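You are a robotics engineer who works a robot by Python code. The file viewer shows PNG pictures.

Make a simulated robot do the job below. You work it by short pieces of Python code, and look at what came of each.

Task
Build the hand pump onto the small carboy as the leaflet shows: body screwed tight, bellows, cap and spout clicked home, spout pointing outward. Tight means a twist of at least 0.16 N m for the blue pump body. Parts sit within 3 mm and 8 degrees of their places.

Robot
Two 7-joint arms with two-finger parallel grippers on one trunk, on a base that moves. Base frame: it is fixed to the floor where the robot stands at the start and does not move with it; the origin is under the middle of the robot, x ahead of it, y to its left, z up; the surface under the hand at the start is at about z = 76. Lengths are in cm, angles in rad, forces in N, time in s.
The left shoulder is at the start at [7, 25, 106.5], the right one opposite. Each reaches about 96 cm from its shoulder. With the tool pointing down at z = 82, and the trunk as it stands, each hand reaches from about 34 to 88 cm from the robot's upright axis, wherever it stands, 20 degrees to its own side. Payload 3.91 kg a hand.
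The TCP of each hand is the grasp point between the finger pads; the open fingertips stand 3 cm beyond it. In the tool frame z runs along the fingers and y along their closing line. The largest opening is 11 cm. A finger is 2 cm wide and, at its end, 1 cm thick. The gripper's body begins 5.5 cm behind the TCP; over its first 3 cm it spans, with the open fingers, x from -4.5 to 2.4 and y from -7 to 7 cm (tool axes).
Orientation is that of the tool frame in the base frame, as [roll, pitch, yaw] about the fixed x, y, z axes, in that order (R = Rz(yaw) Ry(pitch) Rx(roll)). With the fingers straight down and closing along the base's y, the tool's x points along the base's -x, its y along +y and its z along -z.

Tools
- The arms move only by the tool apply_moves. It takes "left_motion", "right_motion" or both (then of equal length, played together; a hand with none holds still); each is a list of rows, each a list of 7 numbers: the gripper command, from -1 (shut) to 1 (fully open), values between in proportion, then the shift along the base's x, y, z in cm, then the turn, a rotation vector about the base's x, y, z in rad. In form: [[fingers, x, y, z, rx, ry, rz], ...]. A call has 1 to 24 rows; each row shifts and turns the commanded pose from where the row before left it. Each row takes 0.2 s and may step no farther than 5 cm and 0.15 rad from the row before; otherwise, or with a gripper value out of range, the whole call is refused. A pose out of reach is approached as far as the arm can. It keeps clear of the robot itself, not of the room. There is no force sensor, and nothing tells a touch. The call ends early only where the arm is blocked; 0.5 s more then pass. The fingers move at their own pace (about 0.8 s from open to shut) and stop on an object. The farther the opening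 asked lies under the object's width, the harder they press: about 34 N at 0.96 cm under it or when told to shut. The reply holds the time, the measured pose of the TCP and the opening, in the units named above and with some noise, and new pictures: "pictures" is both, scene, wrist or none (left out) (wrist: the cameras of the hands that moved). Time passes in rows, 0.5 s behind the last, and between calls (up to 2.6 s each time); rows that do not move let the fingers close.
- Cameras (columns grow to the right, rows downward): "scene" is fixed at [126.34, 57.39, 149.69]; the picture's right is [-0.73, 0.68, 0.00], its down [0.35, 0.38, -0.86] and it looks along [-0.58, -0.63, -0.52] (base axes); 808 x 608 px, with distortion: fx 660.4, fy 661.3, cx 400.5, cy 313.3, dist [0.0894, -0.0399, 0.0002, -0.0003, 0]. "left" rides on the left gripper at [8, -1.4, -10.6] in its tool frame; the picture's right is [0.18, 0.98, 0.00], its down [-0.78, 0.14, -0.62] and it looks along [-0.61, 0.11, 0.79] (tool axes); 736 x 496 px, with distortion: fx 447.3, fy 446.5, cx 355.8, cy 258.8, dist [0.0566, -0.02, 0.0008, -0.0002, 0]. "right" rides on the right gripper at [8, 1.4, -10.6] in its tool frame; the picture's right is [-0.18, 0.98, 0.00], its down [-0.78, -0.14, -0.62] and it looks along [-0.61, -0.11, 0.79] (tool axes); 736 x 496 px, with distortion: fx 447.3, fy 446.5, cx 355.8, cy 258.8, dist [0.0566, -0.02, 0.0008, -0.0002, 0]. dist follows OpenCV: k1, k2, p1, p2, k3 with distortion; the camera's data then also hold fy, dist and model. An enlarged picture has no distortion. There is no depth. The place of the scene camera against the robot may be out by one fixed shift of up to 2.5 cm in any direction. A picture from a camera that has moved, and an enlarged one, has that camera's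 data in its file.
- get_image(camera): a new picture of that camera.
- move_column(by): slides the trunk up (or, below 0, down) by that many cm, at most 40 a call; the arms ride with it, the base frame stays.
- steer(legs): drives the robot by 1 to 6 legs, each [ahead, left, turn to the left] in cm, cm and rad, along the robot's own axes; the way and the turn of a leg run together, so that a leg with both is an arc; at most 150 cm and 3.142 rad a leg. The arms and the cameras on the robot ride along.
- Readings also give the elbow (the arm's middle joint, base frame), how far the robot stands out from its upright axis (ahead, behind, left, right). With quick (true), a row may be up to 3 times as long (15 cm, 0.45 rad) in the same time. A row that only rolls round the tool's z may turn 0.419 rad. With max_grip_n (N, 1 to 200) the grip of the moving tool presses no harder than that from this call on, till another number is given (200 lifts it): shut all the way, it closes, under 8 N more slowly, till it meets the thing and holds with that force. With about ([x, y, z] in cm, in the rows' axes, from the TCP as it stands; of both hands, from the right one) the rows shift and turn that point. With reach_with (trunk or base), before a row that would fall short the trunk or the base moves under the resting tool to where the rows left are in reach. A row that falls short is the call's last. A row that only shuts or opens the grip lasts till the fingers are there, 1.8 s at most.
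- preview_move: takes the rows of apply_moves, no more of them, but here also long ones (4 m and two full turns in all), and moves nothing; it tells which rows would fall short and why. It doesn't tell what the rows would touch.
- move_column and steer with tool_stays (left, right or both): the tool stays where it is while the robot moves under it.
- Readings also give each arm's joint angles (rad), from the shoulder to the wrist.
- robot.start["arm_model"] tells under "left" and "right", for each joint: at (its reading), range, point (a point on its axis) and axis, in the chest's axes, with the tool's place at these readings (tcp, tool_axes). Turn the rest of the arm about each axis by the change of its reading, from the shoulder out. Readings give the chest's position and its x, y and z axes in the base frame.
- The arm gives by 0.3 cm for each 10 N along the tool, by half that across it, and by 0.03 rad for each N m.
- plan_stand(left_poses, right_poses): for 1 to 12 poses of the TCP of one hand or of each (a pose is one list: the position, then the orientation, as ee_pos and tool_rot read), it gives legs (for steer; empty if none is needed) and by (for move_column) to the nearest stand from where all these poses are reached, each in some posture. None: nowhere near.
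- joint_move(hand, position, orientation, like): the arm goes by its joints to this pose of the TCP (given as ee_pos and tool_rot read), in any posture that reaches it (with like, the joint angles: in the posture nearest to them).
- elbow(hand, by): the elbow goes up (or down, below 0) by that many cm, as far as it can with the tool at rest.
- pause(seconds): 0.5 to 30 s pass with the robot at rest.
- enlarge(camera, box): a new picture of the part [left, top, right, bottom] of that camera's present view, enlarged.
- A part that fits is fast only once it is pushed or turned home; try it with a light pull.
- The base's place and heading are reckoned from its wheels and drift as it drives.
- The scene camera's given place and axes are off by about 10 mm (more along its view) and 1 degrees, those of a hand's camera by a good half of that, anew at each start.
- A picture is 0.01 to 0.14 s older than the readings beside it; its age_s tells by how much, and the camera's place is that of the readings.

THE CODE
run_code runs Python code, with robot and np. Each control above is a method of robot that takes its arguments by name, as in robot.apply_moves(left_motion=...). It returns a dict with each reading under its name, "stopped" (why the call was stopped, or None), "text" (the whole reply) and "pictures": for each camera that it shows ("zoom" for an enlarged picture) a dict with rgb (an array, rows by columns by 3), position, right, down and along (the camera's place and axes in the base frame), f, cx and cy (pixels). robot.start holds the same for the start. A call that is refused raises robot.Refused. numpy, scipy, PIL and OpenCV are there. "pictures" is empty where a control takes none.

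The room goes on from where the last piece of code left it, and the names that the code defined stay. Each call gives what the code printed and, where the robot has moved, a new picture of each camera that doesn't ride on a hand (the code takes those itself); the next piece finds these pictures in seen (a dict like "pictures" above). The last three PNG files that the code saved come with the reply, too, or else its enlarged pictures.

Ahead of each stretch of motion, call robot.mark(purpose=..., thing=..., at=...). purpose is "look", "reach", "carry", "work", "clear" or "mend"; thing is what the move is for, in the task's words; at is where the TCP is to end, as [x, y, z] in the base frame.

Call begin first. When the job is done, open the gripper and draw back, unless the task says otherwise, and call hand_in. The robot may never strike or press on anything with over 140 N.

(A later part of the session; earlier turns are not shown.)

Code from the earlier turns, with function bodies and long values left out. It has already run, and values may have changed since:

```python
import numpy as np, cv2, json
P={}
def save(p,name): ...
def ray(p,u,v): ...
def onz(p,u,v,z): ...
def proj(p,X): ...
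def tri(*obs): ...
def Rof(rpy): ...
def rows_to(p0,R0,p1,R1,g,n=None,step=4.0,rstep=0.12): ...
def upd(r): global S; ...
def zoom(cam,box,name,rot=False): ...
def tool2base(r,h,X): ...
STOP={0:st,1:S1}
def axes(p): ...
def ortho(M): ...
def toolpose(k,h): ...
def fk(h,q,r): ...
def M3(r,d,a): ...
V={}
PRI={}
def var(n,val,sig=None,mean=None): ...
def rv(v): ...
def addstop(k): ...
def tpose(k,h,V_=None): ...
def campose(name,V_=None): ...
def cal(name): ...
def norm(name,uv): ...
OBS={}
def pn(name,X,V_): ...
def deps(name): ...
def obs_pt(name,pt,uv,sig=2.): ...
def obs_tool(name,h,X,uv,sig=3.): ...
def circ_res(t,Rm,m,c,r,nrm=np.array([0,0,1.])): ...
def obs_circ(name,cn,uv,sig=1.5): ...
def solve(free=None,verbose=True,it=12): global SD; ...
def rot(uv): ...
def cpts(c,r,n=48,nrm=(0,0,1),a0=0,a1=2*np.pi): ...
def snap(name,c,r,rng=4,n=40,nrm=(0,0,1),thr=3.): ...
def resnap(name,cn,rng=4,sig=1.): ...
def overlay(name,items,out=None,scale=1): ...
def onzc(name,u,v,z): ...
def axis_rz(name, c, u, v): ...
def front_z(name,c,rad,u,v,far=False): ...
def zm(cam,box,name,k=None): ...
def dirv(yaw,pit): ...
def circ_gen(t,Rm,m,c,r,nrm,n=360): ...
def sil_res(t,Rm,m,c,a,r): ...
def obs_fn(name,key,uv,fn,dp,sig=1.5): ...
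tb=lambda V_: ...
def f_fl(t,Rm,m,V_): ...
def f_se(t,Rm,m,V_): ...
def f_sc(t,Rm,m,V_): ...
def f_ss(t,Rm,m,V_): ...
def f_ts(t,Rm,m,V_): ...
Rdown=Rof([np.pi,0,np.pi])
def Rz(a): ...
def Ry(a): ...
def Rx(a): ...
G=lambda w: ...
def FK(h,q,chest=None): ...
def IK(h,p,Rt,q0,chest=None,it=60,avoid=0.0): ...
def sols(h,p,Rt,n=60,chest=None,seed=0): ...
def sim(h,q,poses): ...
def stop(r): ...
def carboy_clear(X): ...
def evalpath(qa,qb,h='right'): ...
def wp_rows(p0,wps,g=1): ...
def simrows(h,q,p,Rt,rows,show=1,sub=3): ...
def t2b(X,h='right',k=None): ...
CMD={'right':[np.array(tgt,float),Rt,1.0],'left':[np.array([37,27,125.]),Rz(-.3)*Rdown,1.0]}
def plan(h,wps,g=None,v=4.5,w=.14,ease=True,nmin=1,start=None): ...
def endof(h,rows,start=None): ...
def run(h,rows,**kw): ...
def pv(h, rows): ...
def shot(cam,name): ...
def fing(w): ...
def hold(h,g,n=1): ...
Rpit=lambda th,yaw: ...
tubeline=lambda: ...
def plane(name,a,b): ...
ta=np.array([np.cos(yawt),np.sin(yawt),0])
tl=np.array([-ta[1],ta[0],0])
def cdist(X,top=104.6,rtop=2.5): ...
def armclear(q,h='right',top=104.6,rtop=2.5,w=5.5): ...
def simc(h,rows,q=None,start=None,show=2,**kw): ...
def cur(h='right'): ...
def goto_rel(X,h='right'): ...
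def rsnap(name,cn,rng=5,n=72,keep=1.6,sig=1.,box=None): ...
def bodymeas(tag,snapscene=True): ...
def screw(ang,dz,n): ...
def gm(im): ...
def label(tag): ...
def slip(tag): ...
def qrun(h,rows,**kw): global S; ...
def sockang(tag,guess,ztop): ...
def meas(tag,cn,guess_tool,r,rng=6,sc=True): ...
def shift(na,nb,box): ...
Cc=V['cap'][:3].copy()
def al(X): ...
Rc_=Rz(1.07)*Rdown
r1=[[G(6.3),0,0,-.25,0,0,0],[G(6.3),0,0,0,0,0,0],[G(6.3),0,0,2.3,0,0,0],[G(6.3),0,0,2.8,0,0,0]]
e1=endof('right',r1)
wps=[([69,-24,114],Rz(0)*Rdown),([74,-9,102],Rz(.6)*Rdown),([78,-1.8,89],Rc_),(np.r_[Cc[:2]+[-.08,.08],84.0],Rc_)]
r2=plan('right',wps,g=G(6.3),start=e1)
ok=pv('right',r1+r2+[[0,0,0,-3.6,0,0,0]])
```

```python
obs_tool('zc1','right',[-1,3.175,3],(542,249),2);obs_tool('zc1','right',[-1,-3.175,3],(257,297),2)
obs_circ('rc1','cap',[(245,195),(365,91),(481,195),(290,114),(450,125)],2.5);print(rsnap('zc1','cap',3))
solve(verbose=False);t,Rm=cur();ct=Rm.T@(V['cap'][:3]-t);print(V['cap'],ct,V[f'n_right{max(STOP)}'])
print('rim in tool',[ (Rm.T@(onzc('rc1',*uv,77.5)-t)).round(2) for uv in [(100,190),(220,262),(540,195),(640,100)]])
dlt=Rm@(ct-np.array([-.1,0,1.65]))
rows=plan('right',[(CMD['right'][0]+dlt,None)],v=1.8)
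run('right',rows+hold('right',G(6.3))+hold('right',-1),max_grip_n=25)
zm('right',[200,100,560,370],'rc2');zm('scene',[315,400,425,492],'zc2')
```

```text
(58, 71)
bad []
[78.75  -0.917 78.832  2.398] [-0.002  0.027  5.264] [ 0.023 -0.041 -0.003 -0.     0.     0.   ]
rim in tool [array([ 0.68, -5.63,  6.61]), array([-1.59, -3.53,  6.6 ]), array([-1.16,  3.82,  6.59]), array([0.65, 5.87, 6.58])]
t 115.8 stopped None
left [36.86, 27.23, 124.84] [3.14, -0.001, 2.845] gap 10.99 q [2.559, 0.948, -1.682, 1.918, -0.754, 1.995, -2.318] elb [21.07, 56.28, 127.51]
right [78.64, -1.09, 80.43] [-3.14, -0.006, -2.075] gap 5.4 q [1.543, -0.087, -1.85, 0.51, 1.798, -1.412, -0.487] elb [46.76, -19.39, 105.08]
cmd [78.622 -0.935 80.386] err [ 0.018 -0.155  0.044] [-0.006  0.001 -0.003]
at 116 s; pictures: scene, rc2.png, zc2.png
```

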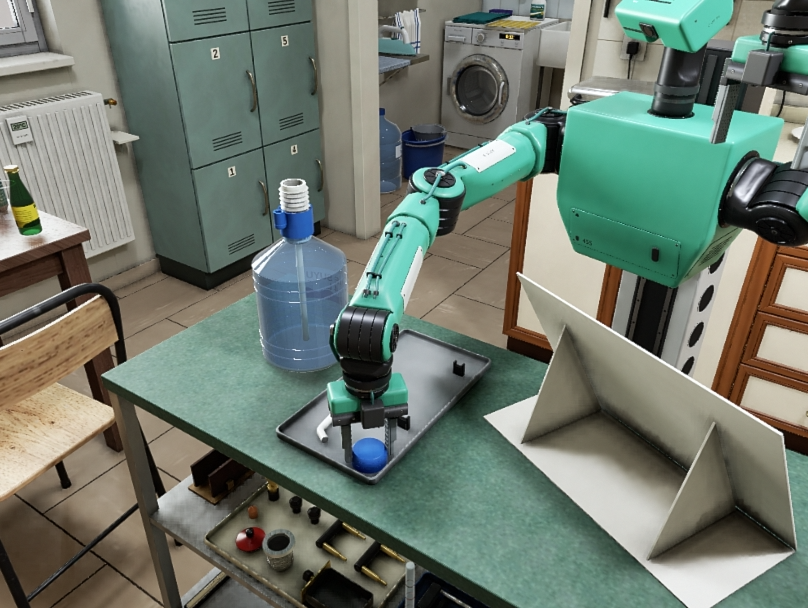

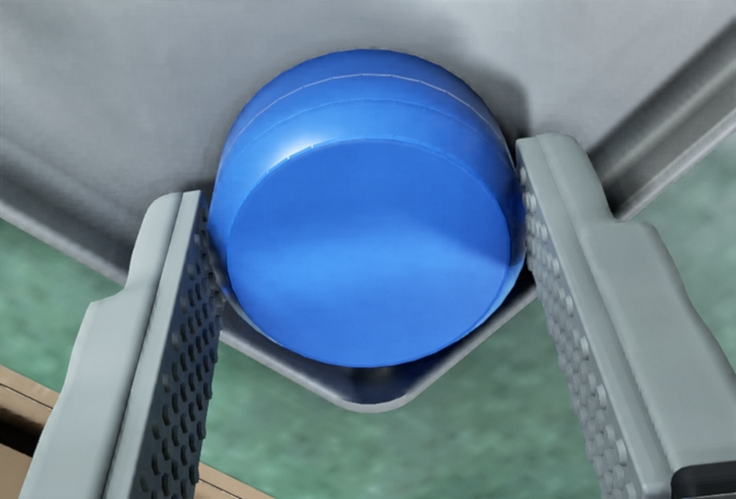

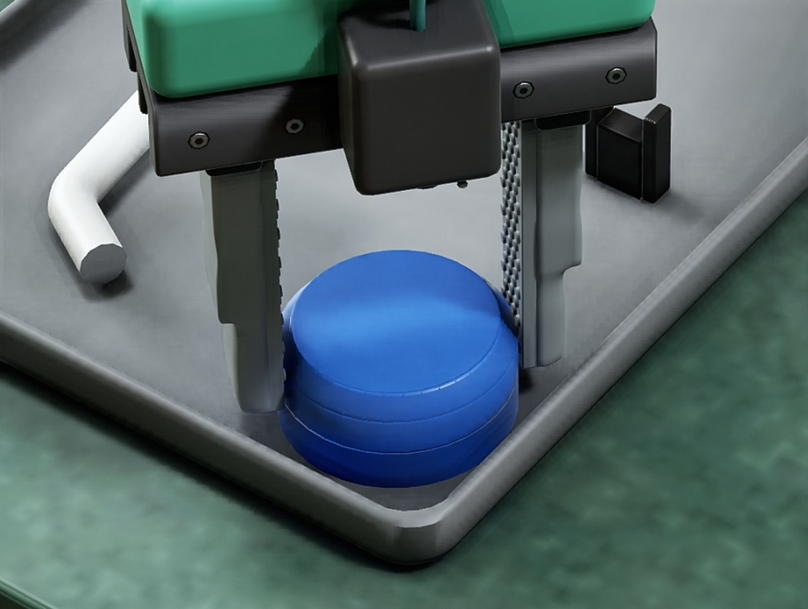

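```python
robot.mark(purpose='carry',thing='blue cap onto the bellows',at=[67.1,-33.4,112.6])
pc=CMD['right'][0];Rcn=Rz(.3)*Rdown
wps=[(pc+[-.15,-.1,4],Rc_),([74.5,-8,100],Rz(.85)*Rdown),([70,-20,113.5],Rz(.55)*Rdown),([67.9,-29,116],Rz(.38)*Rdown),([66.95,-33.35,114.7],Rcn)]
rows=plan('right',wps,g=-1)
e=CMD['right']
for r_ in rows:
    e=endof('right',[r_],e);print(e[0],round(float(cdist(cpts(e[0]-[0,0,4.1],2.8,12),109.6,2.6).min()),1))
if pv('right',rows):
    run('right',rows)
    zm('right',[200,10,560,370],'rc3');zm('scene',[245,140,345,225],'zc3')
```

```text
[78.551 -0.98  82.92 ] 23.1
[78.168 -1.418 87.093] 22.6
[77.313 -2.784 90.992] 21.0
[76.227 -4.676 94.609] 18.9
[75.093 -6.803 98.08 ] 16.5
[ 74.05   -8.966 101.557] 14.3
[ 73.068 -11.233 104.984] 13.0
[ 72.086 -13.729 108.248] 12.7
[ 71.074 -16.581 111.194] 12.0
[ 70.013 -19.957 113.48 ] 8.5
[ 69.05  -23.771 115.016] 4.8
[ 68.167 -27.793 115.934] 2.3
[ 67.275 -31.836 115.377] 1.7
[ 66.95 -33.35 114.7 ] 1.0
every row is in reach
t 119.1 stopped None
left [37.01, 27.16, 124.9] [3.139, -0.001, 2.845] gap 10.99 q [2.562, 0.944, -1.681, 1.908, -0.752, 2.002, -2.321] elb [21.04, 56.23, 127.4]
right [66.85, -33.59, 114.76] [3.141, 0.0, -2.843] gap 5.4 q [2.175, 0.681, -1.888, 1.194, 1.97, -1.81, 0.187] elb [34.2, -48.71, 124.27]
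cmd [ 66.95 -33.35 114.7 ] err [-0.1  -0.24  0.06] [ 0.001  0.    -0.001]
at 119 s; pictures: scene, rc3.png, zc3.png
```

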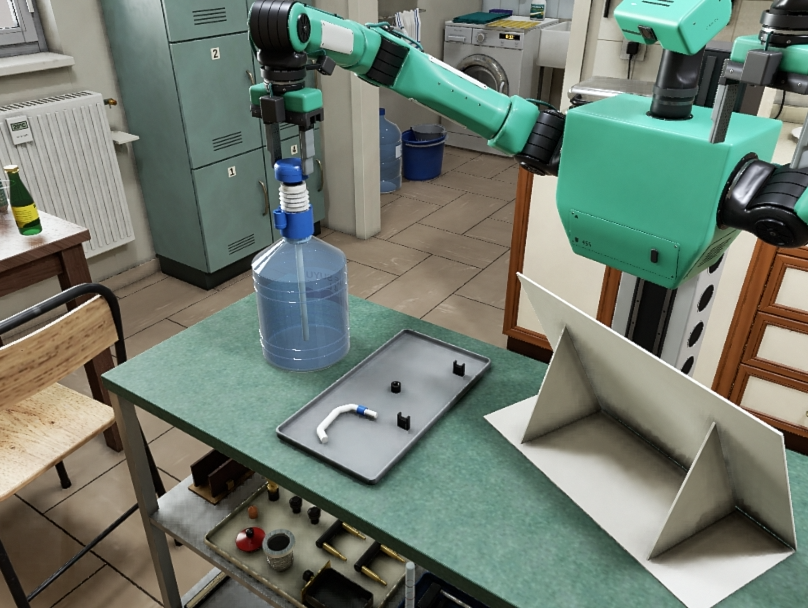

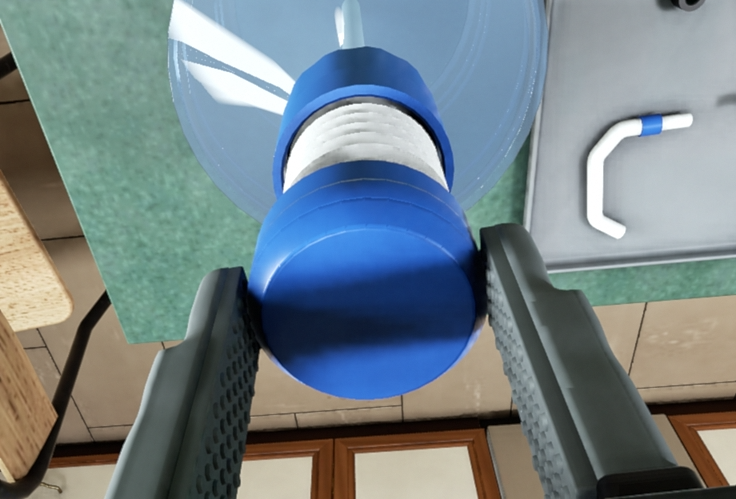

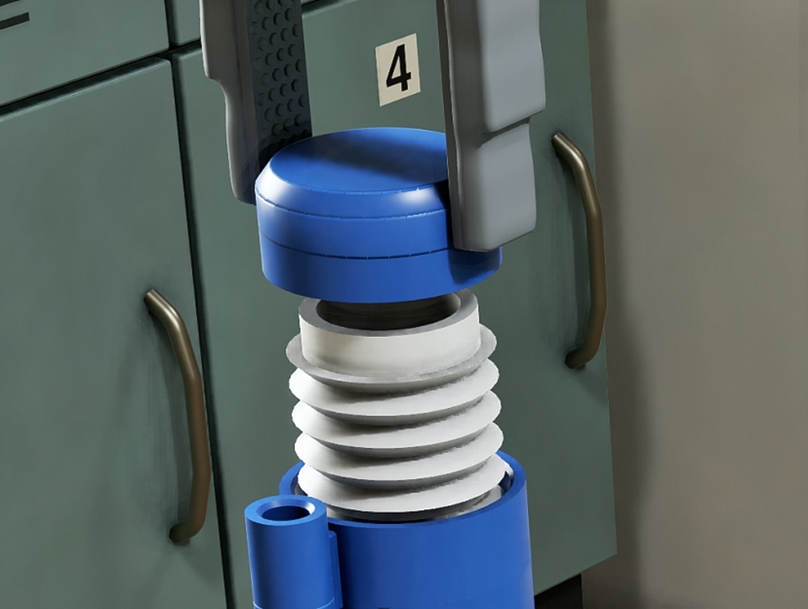

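```python
t,Rm=cur()
var('lf',[67.08,-33.42,109.6,1.692]);PRI['lf']=(V['lf'].copy(),np.array([.04,.04,.2,.01]))
obs_circ('zl8','lf',[(318,238),(390,210),(461,231),(390,258)],1.5)
var('ch',np.r_[t+Rm@[-.15,0,1.6],2.4]);PRI['ch']=(V['ch'].copy(),np.array([1,1,.3,.01]))
var('cb',np.r_[t+Rm@[-.15,0,4.05],2.78]);PRI['cb']=(V['cb'].copy(),np.array([1,1,.3,.02]))
obs_circ('zc3','ch',[(269,167),(310,137),(380,127),(440,133),(350,193),(420,188)],2)
obs_circ('rc3','ch',[(261,315),(300,250),(365,227),(440,247),(477,305),(370,399)],2.5)
obs_circ('zc3','cb',[(263,272),(300,295),(380,303),(460,290),(501,260)],2)
obs_circ('rc3','cb',[(365,160),(310,174),(430,176)],2)
OBS['caxis']=(lambda V_:(V_['ch'][:3]-V_['cb'][:3]-[0,0,2.45])/np.array([.03,.03,.08]),['ch','cb'])
solve(verbose=False);print(rsnap('zl8','lf',3),rsnap('rc3','bf',4),rsnap('zc3','ch',3));solve(verbose=False)
t,Rm=cur();ct=Rm.T@(V['ch'][:3]-t);print(V['ch'],V['cb'],V['lf'],V['bf'],ct,V[f'n_right{max(STOP)}'])
overlay('rc3',[cpts(V['ch'],2.4),cpts(V['cb'],V['cb'][3]),cpts(V['bf'],2.94)]);overlay('zc3',[cpts(V['ch'],2.4),cpts(V['cb'],V['cb'][3]),cpts(V['lf'],2.09)])
```

```text
bad []
(72, 72) (40, 50) (60, 67)
bad []
[ 67.068 -33.515 113.124   2.41 ] [ 67.06  -33.519 110.634   2.786] [ 67.075 -33.417 109.616   1.691] [ 67.072 -33.42  105.197   2.942] [-0.204  0.005  1.644] [ 0.025  0.009  0.007  0.    -0.     0.   ]
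at 119 s; pictures: rc3_o.png, zc3_o.png
```

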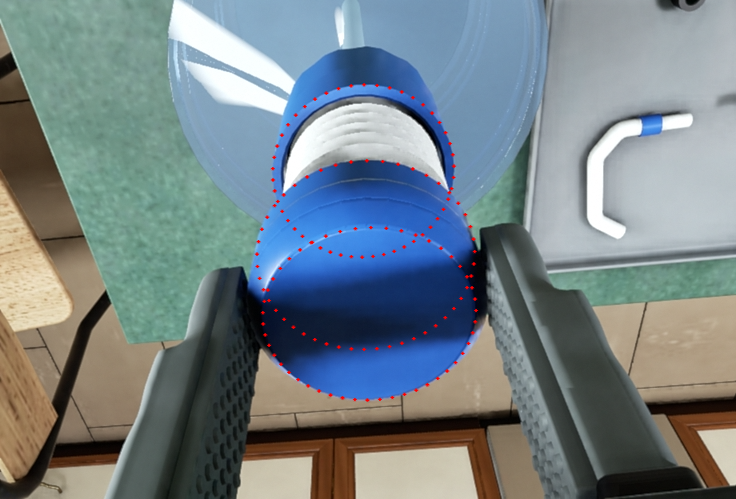

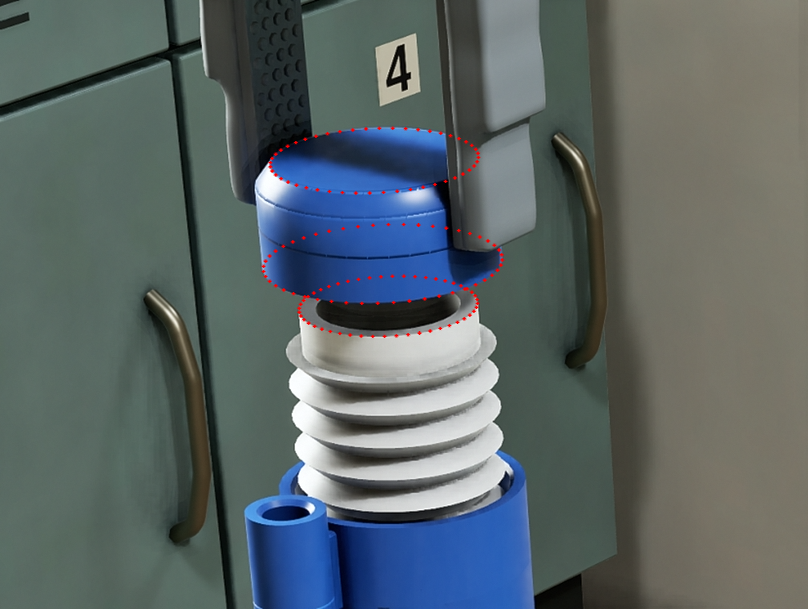

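```python
dxy=V['lf'][:2]-V['cb'][:2]
run('right',[[-1,*dxy,-.6,0,0,0],[-1,0,0,-.5,0,0,0],[-1,0,0,-.45,0,0,0]])
zm('scene',[245,140,345,225],'zc4');zm('right',[200,10,560,370],'rc4')
def shift(na,nb,box,ry=80):
    l,t_,r_,b_=box;A=gm(P[na]['rgb']);B=gm(P[nb]['rgb']);up=min(ry,t_)
    m=cv2.matchTemplate(B[t_-up:b_+ry,l-15:r_+15],A[t_:b_,l:r_],cv2.TM_CCOEFF_NORMED);_,mx,_,loc=cv2.minMaxLoc(m);return loc[0]-15,loc[1]-up,round(mx,2)
print(shift('zc3','zc4',(250,150,430,270),100),shift('rc3','rc4',(280,215,450,405),20))
t,Rm=cur();overlay('zc4',[cpts(t+Rm@ct,2.4),cpts(np.r_[V['lf'][:2],108.55],2.786)])
```

```text
t 120.8 stopped None
left [36.98, 27.13, 124.91] [3.139, -0.001, 2.845] gap 10.99 q [2.562, 0.944, -1.681, 1.908, -0.752, 2.002, -2.321] elb [21.04, 56.23, 127.4]
right [66.85, -33.36, 113.19] [3.141, 0.0, -2.841] gap 5.4 q [2.155, 0.691, -1.885, 1.218, 1.96, -1.789, 0.201] elb [33.91, -49.09, 123.53]
cmd [ 66.964 -33.248 113.15 ] err [-0.114 -0.112  0.04 ] [0.001 0.    0.001]
(8, 65, 0.97) (0, 0, 0.98)
at 121 s; pictures: scene, zc4.png, rc4.png, zc4_o.png
```

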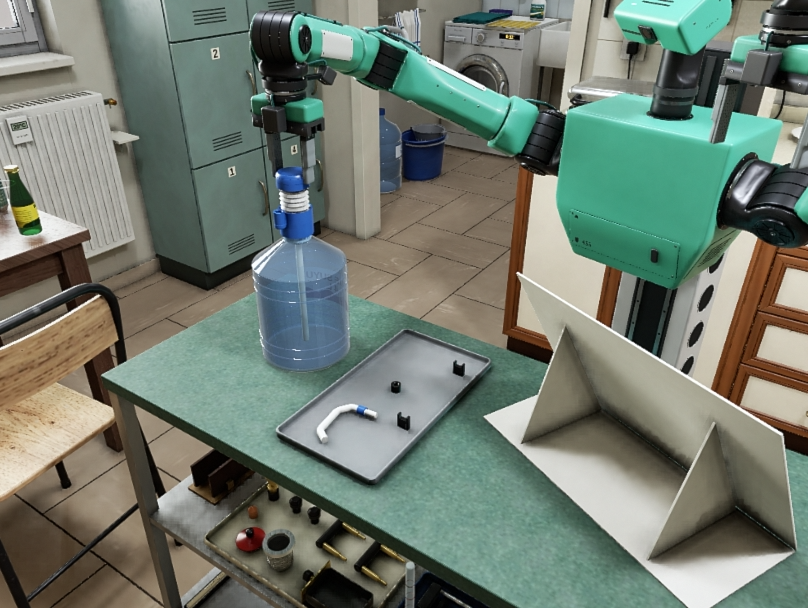

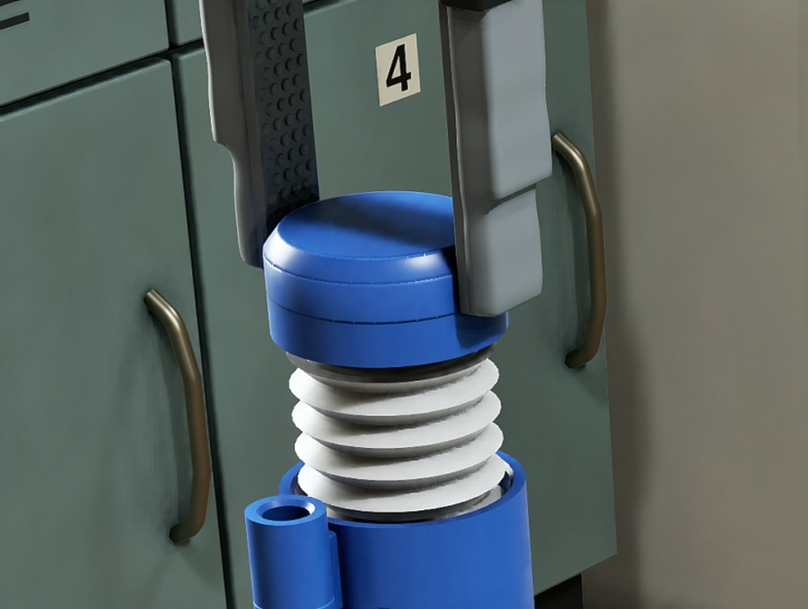

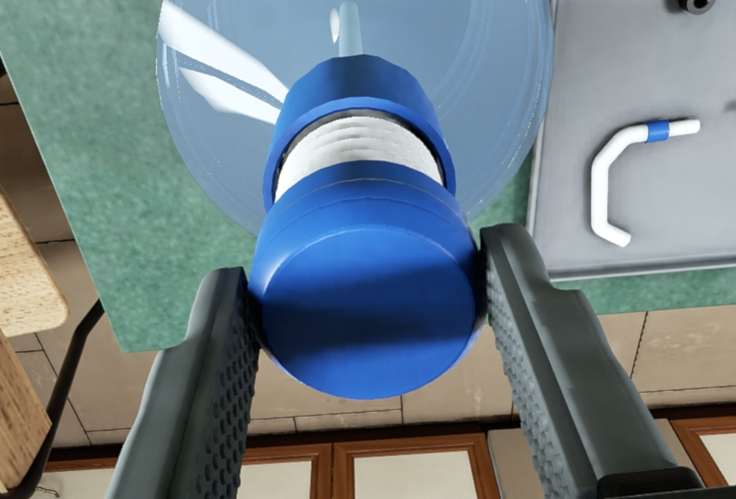

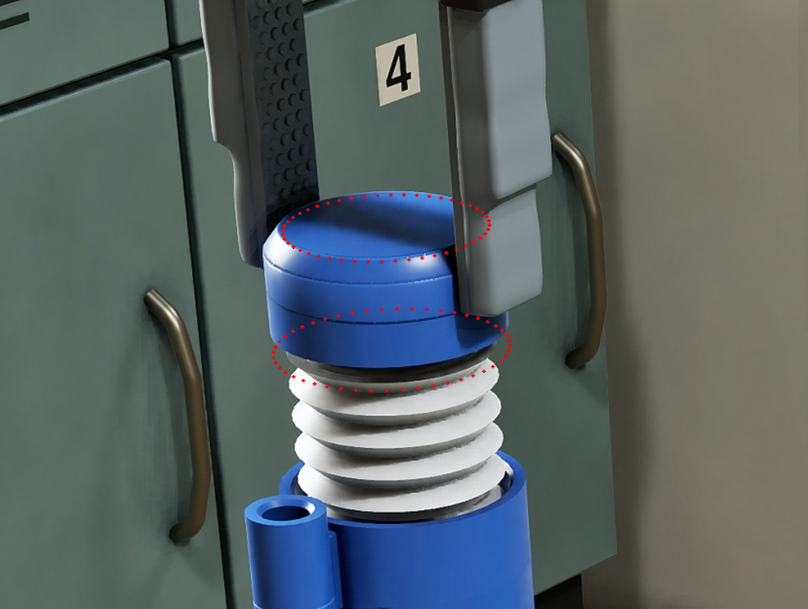

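```python
robot.mark(purpose='work',thing='click the cap home',at=[66.85,-33.4,112.65])
run('right',[[-1,0,0,-.45,0,0,0],[-1,0,0,-.45,0,0,0],[-1,0,0,-.4,0,0,0]])
zm('scene',[245,140,345,225],'zc5');zm('right',[200,10,560,370],'rc5')
print(shift('zc4','zc5',(260,215,440,335),60),shift('rc3','rc5',(280,215,450,405),20),'bellows',shift('zc4','zc5',(285,410,505,500),20))
t,Rm=cur();overlay('zc5',[cpts(t+Rm@ct,2.4),cpts(np.r_[V['lf'][:2],108.55],2.786)])
```

```text
t 121.7 stopped None
left [37.0, 27.27, 124.91] [3.139, -0.001, 2.845] gap 10.99 q [2.56, 0.944, -1.681, 1.908, -0.754, 2.0, -2.323] elb [21.48, 56.24, 127.14]
right [66.99, -33.43, 112.71] [-3.136, 0.003, -2.842] gap 5.4 q [2.145, 0.696, -1.881, 1.232, 1.95, -1.777, 0.206] elb [33.89, -49.28, 123.47]
cmd [ 66.964 -33.248 111.85 ] err [ 0.026 -0.182  0.86 ] [-0.004 -0.005 -0.   ]
(4, 21, 0.97) (0, 0, 0.98) bellows (2, 1, 0.93)
at 122 s; pictures: scene, zc5.png, rc5.png, zc5_o.png
```

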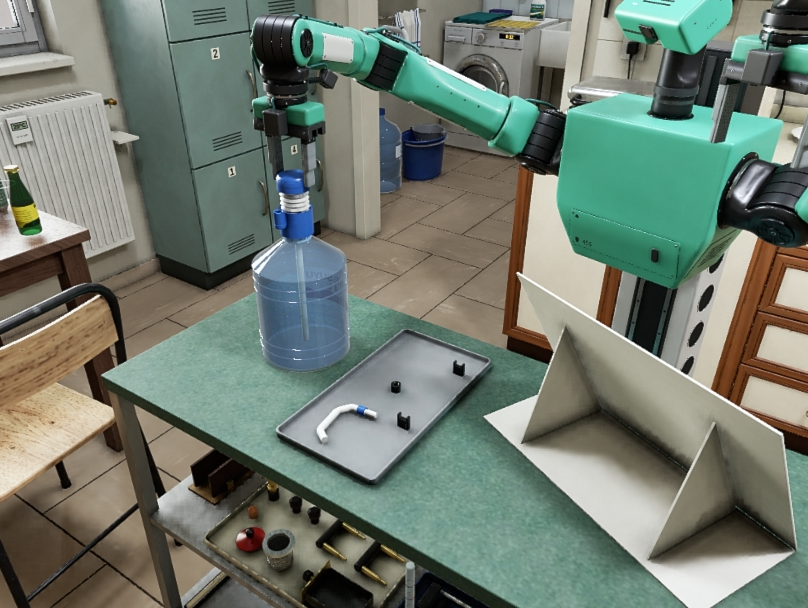

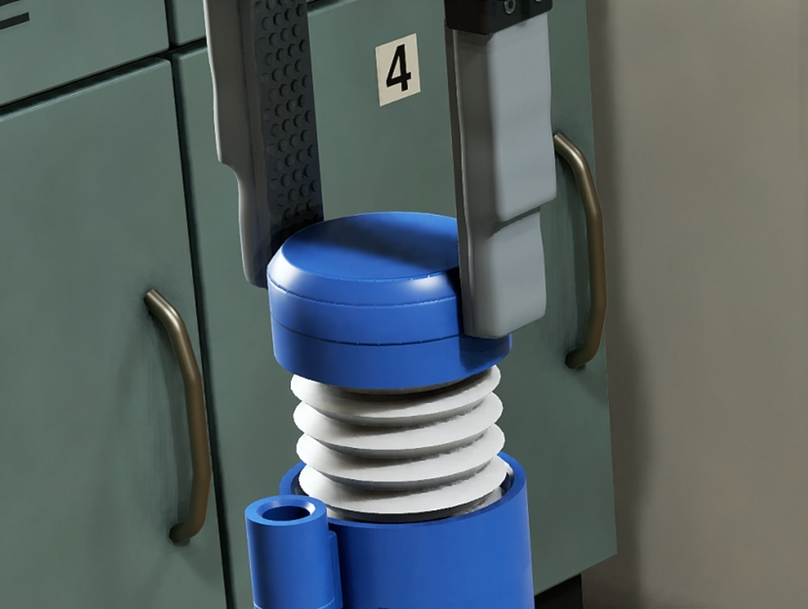

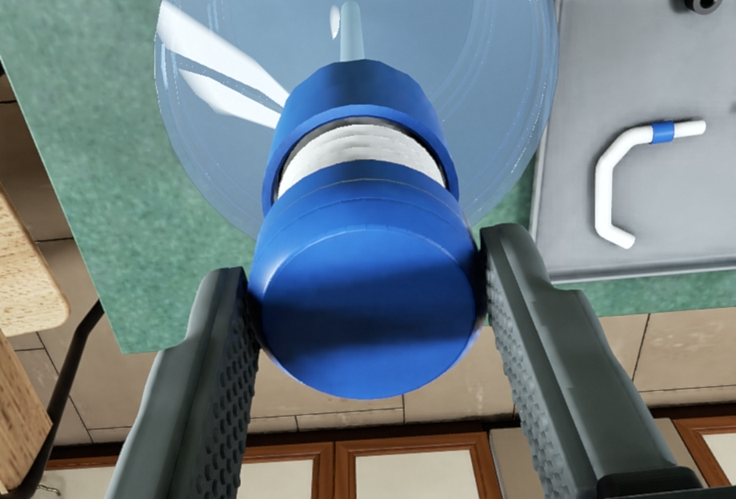

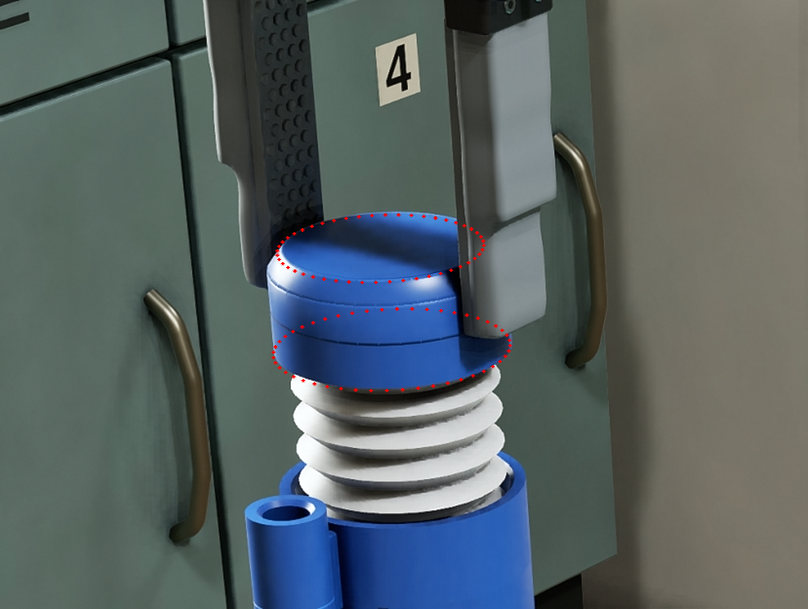

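```python
qrun('right',[[-1,0,0,.7,0,0,0],[-1,0,0,.5,0,0,0]])
zm('scene',[245,140,345,225],'zc6');zm('right',[200,10,560,370],'rc6')
print(shift('zc5','zc6',(265,235,445,355),40),shift('rc3','rc6',(280,215,450,405),20),'bellows',shift('zc5','zc6',(285,410,505,500),20))
```

```text
t 122.6 None [66.82, -33.27, 113.18] q7 0.208 err [-0.144 -0.022  0.13 ] [-0.004 -0.     0.001]
(1, -14, 0.97) (0, 0, 0.98) bellows (1, -14, 0.94)
at 123 s; pictures: scene, zc6.png, rc6.png
```

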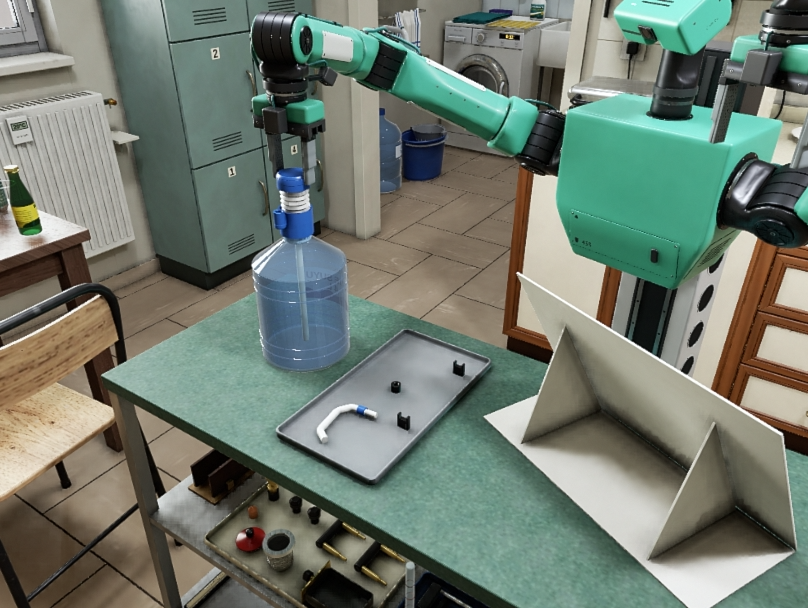

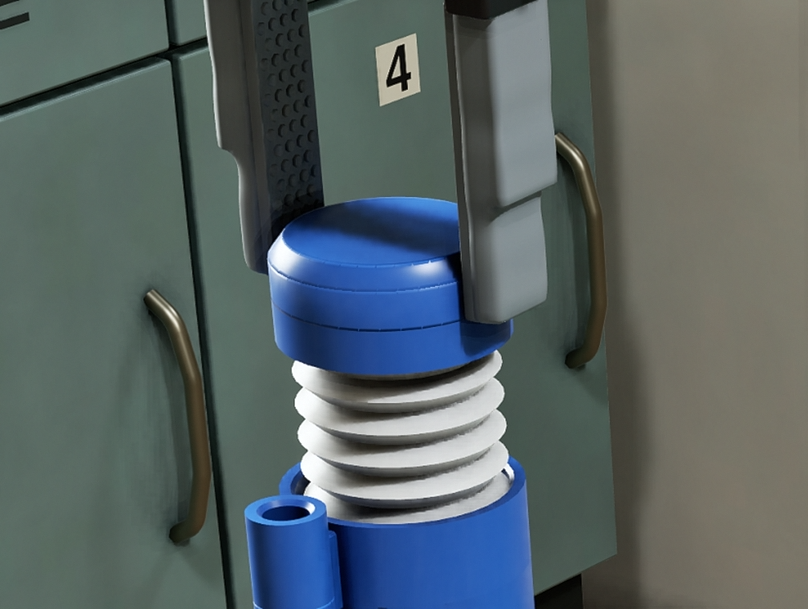

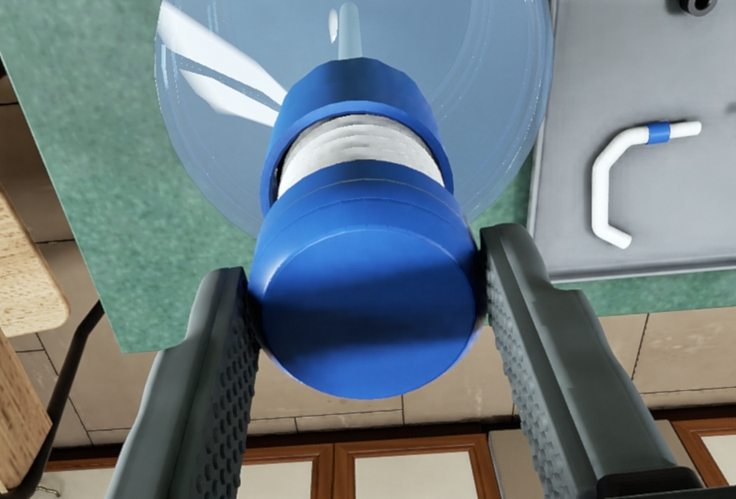

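```python
robot.mark(purpose='mend',thing='bellows, freed from the body by the pull',at=[66.85,-33.4,112.65])
run('right',[[-1,0,-.05,.8,0,0,0],[-1,0,-.03,.8,0,0,0]])
zm('scene',[245,140,345,225],'zc7');zm('right',[200,10,560,370],'rc7')
t,Rm=cur()
var('ch7',np.r_[t+Rm@ct,2.41]);PRI['ch7']=(V['ch7'].copy(),np.array([1,1,.3,.01]))
overlay('zc7',[cpts(V['ch7'],2.41),cpts(V['ch7'][:3]-[0,0,2.47],2.786),cpts(V['ch7'][:3]-[0,0,7.47],2.463)])
overlay('rc7',[cpts(V['ch7'],2.41),cpts(V['bf'],2.94),cpts(V['ch7'][:3]-[0,0,7.47],2.463)])
```

```text
t 123.3 stopped None
left [37.14, 27.15, 124.88] [3.139, -0.001, 2.845] gap 10.99 q [2.562, 0.944, -1.681, 1.904, -0.752, 2.004, -2.321] elb [20.89, 56.27, 127.27]
right [67.04, -33.44, 114.79] [3.14, 0.002, -2.842] gap 5.4 q [2.175, 0.674, -1.888, 1.187, 1.972, -1.81, 0.185] elb [34.15, -48.45, 124.0]
cmd [ 66.964 -33.328 114.65 ] err [ 0.076 -0.112  0.14 ] [ 0.002 -0.001 -0.   ]
at 123 s; pictures: scene, rc7.png, zc7_o.png, rc7_o.png
```

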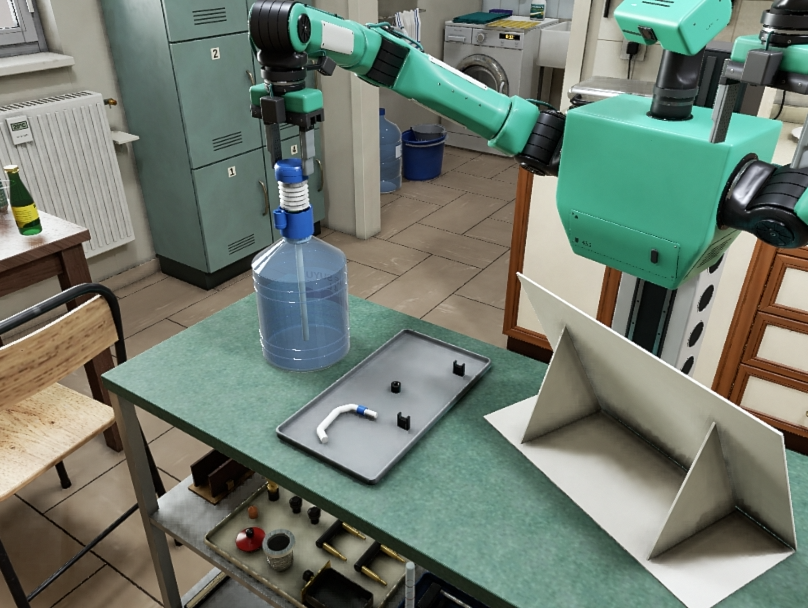

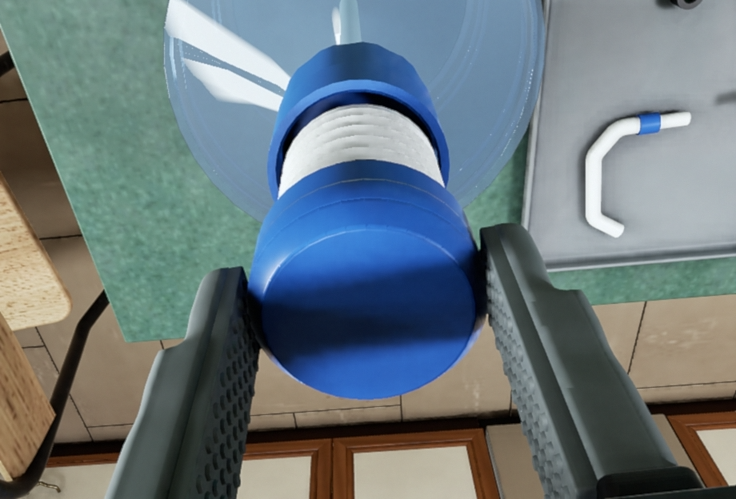

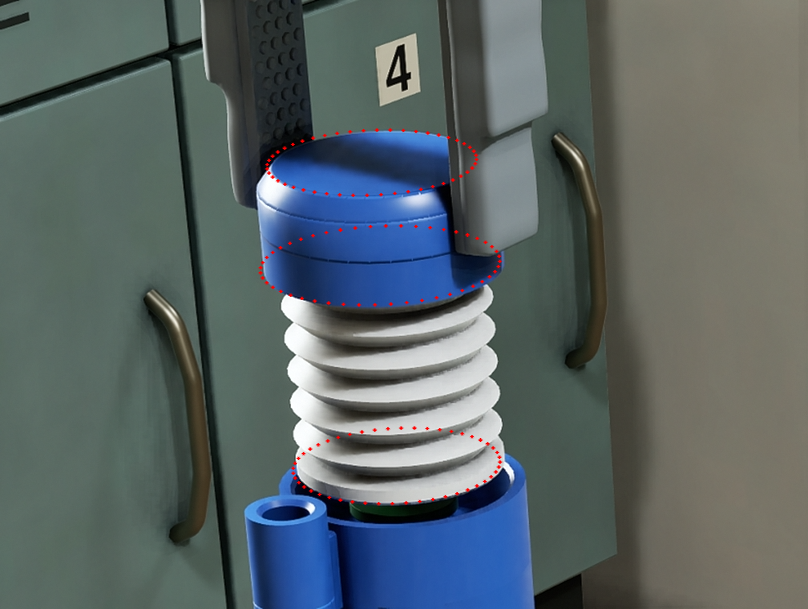

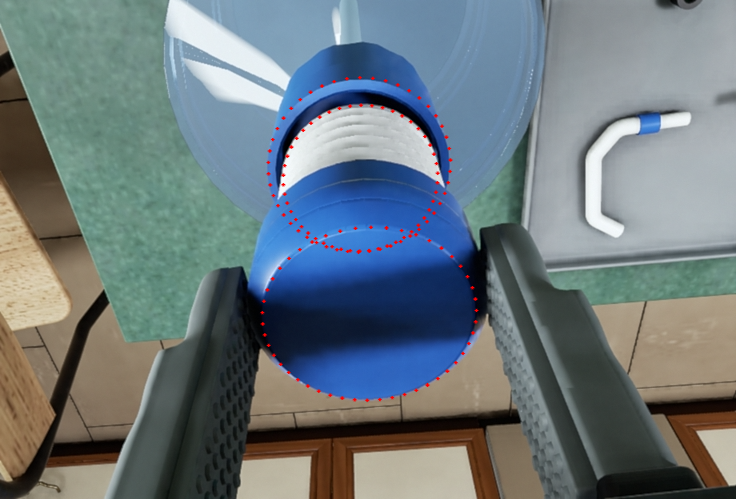

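```python
var('lb7',np.r_[V['ch7'][:3]-[0,0,7.47],2.463]);PRI['lb7']=(V['lb7'].copy(),np.array([1,1,.1,.01]))
print(rsnap('zc7','ch7',4),rsnap('rc7','ch7',3),rsnap('rc7','bf',4))
print(rsnap('zc7','lb7',5,box=lambda u,v:v>462 and not (u<330 and v>490)))
print(rsnap('rc7','lb7',3,box=lambda u,v:v<135))
solve(verbose=False);t,Rm=cur()
print(V['ch7'],V['lb7'],V['bf'],t,V[f'n_right{max(STOP)}'])
zm('scene',[270,185,325,225],'zc7b');overlay('zc7b',[cpts(V['lb7'],2.463),cpts(V['bf'],2.94)])
```

```text
(51, 65) (67, 70) (41, 46)
(34, 35)
(20, 20)
bad []
[ 67.183 -33.357 113.109   2.408] [ 67.146 -33.354 105.667   2.465] [ 67.078 -33.42  105.202   2.941] [ 66.992 -33.412 114.769] [-0.048  0.028 -0.021 -0.    -0.     0.   ]
at 123 s; pictures: zc7b.png, zc7b_o.png
```

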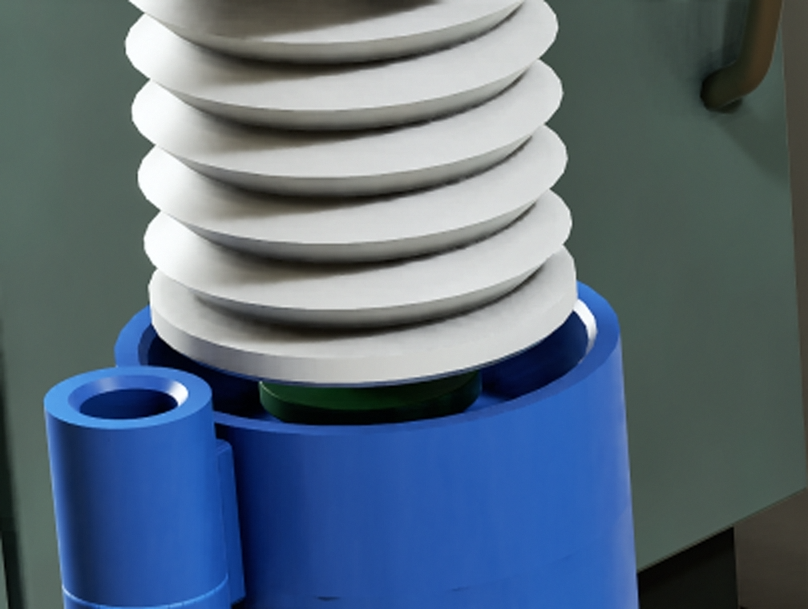

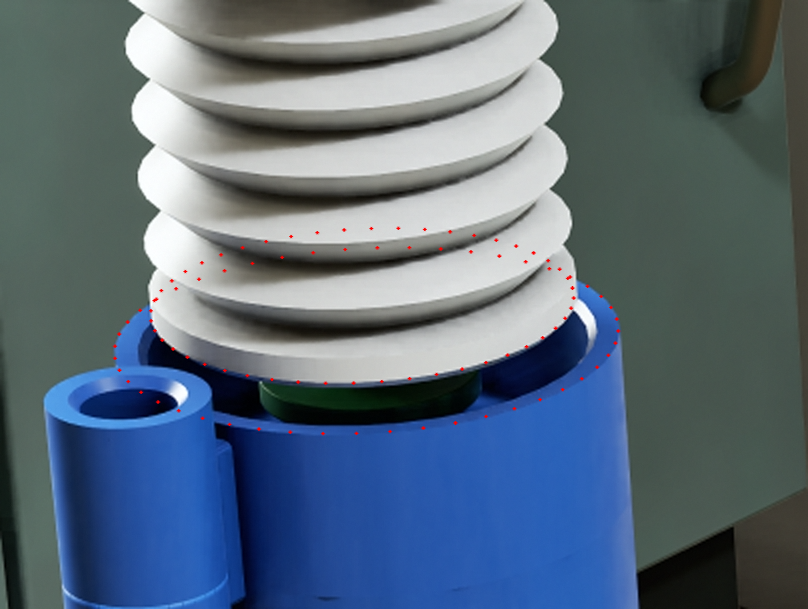

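```python
dxy=V['bf'][:2]-(V['lb7'][:2]*.6+V['ch7'][:2]*.4)
run('right',[[-1,*dxy,-.4,0,0,0],[-1,0,0,-.6,0,0,0],[-1,0,0,-.5,0,0,0]])
def capmeas(tag):
    zm('scene',[245,140,345,225],'zc'+tag);zm('right',[200,10,560,370],'rc'+tag);t,Rm=cur();n='ch'+tag
    var(n,np.r_[t+Rm@ct,2.41]);PRI[n]=(V[n].copy(),np.array([1,1,.3,.005]))
    o=[rsnap('rc'+tag,n,3),rsnap('rc'+tag,'bf',5)];solve(free=[n,f'n_right{max(STOP)}'],verbose=False)
    o.append(rsnap('zc'+tag,n,4));solve(free=[n,f'n_right{max(STOP)}'],verbose=False)
    print(o,'cap top',V[n],'off axis',V[n][:2]-V['bf'][:2]);overlay('zc'+tag,[cpts(V[n],2.41)])
    for k_ in [('rc'+tag,n),('rc'+tag,'bf'),('zc'+tag,n)]: del OBS[k_]
    return V[n]
capmeas('8')
```

```text
t 124.4 stopped None
left [37.13, 27.13, 124.87] [3.139, -0.001, 2.845] gap 10.99 q [2.562, 0.944, -1.681, 1.906, -0.752, 2.004, -2.321] elb [20.89, 56.27, 127.27]
right [67.0, -33.45, 113.14] [3.14, 0.002, -2.842] gap 5.4 q [2.155, 0.689, -1.887, 1.213, 1.962, -1.789, 0.197] elb [34.11, -48.88, 123.39]
cmd [ 66.882 -33.393 113.15 ] err [ 0.118 -0.057 -0.01 ] [ 0.002 -0.001 -0.   ]
bad []
bad []
[(61, 70), (39, 61), (58, 65)] cap top [ 67.209 -33.403 111.572   2.413] off axis [0.131 0.017]
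at 124 s; pictures: scene, zc8.png, rc8.png, zc8_o.png
```

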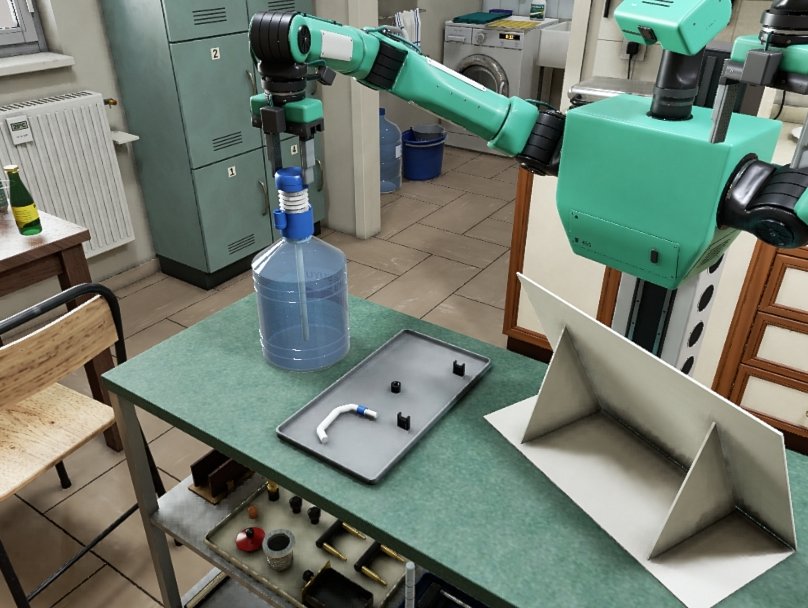

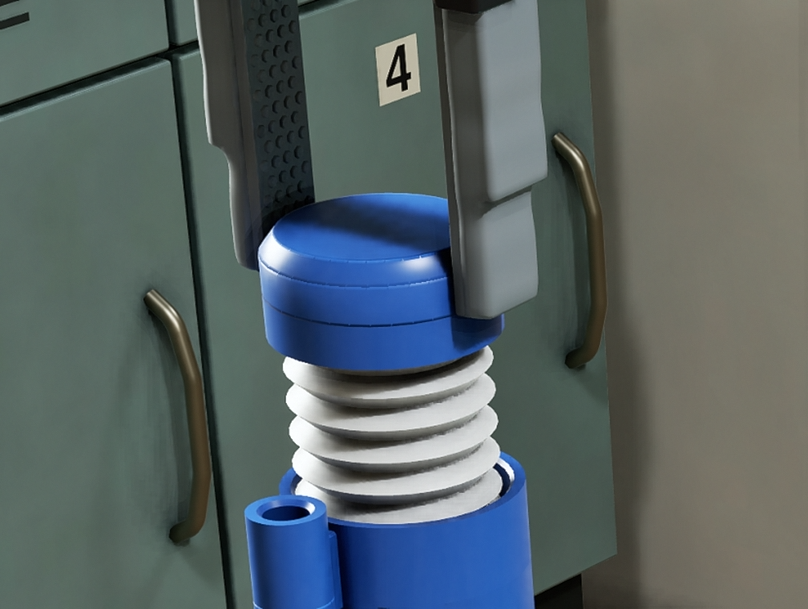

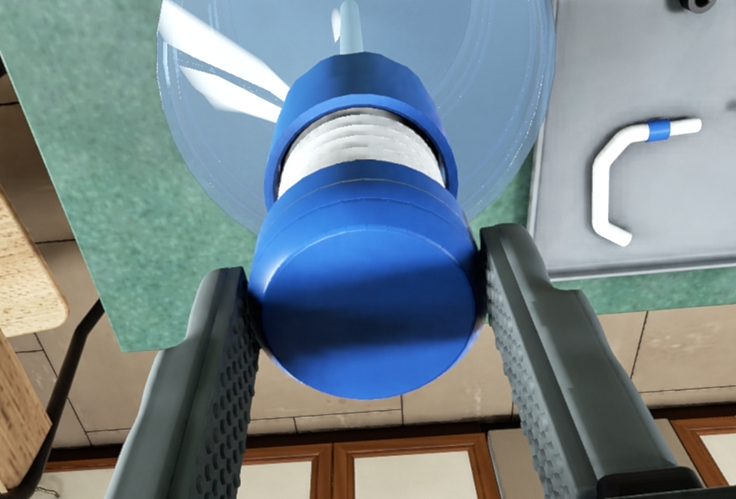

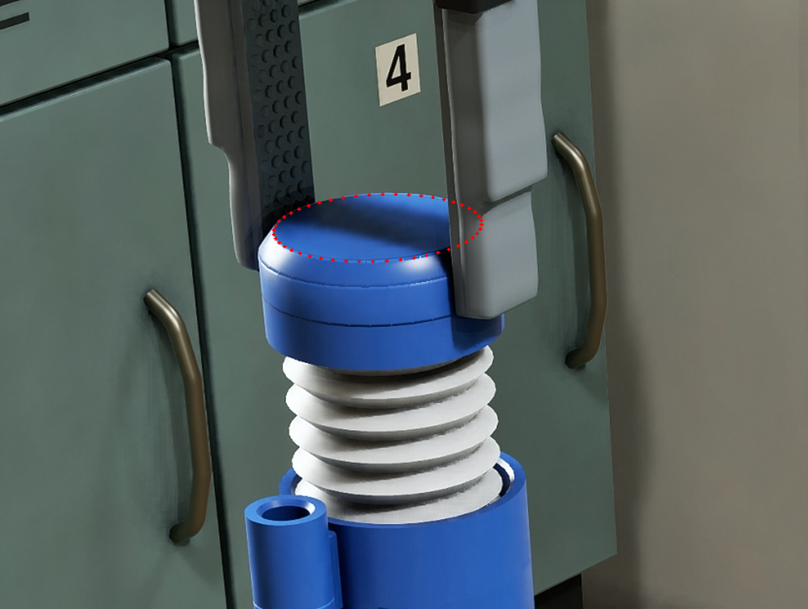

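```python
robot.mark(purpose='work',thing='click the bellows and cap home',at=[66.9,-33.45,112.65])
run('right',[[-1,-.09,0,-.3,0,0,0],[-1,0,0,-.3,0,0,0],[-1,0,0,-.3,0,0,0],[-1,0,0,-.25,0,0,0]])
capmeas('9')
print('vs first press: cap',shift('zc5','zc9',(265,235,445,355),40),'bellows vs clicked',shift('zc3','zc9',(285,410,505,500),15))
```

```text
t 125.4 stopped None
left [37.08, 27.17, 124.88] [3.139, -0.001, 2.845] gap 10.99 q [2.562, 0.944, -1.681, 1.906, -0.752, 2.004, -2.321] elb [20.89, 56.27, 127.27]
right [66.85, -33.44, 112.66] [-3.139, 0.005, -2.841] gap 5.4 q [2.15, 0.7, -1.883, 1.234, 1.955, -1.777, 0.206] elb [34.15, -48.96, 123.19]
cmd [ 66.792 -33.393 112.   ] err [ 0.058 -0.047  0.66 ] [-0.001 -0.006  0.001]
bad []
bad []
[(62, 70), (43, 59), (48, 55)] cap top [ 67.048 -33.395 111.075   2.41 ] off axis [-0.03   0.025]
vs first press: cap (0, -1, 0.99) bellows vs clicked (2, 1, 0.93)
at 125 s; pictures: scene, zc9.png, rc9.png, zc9_o.png
```

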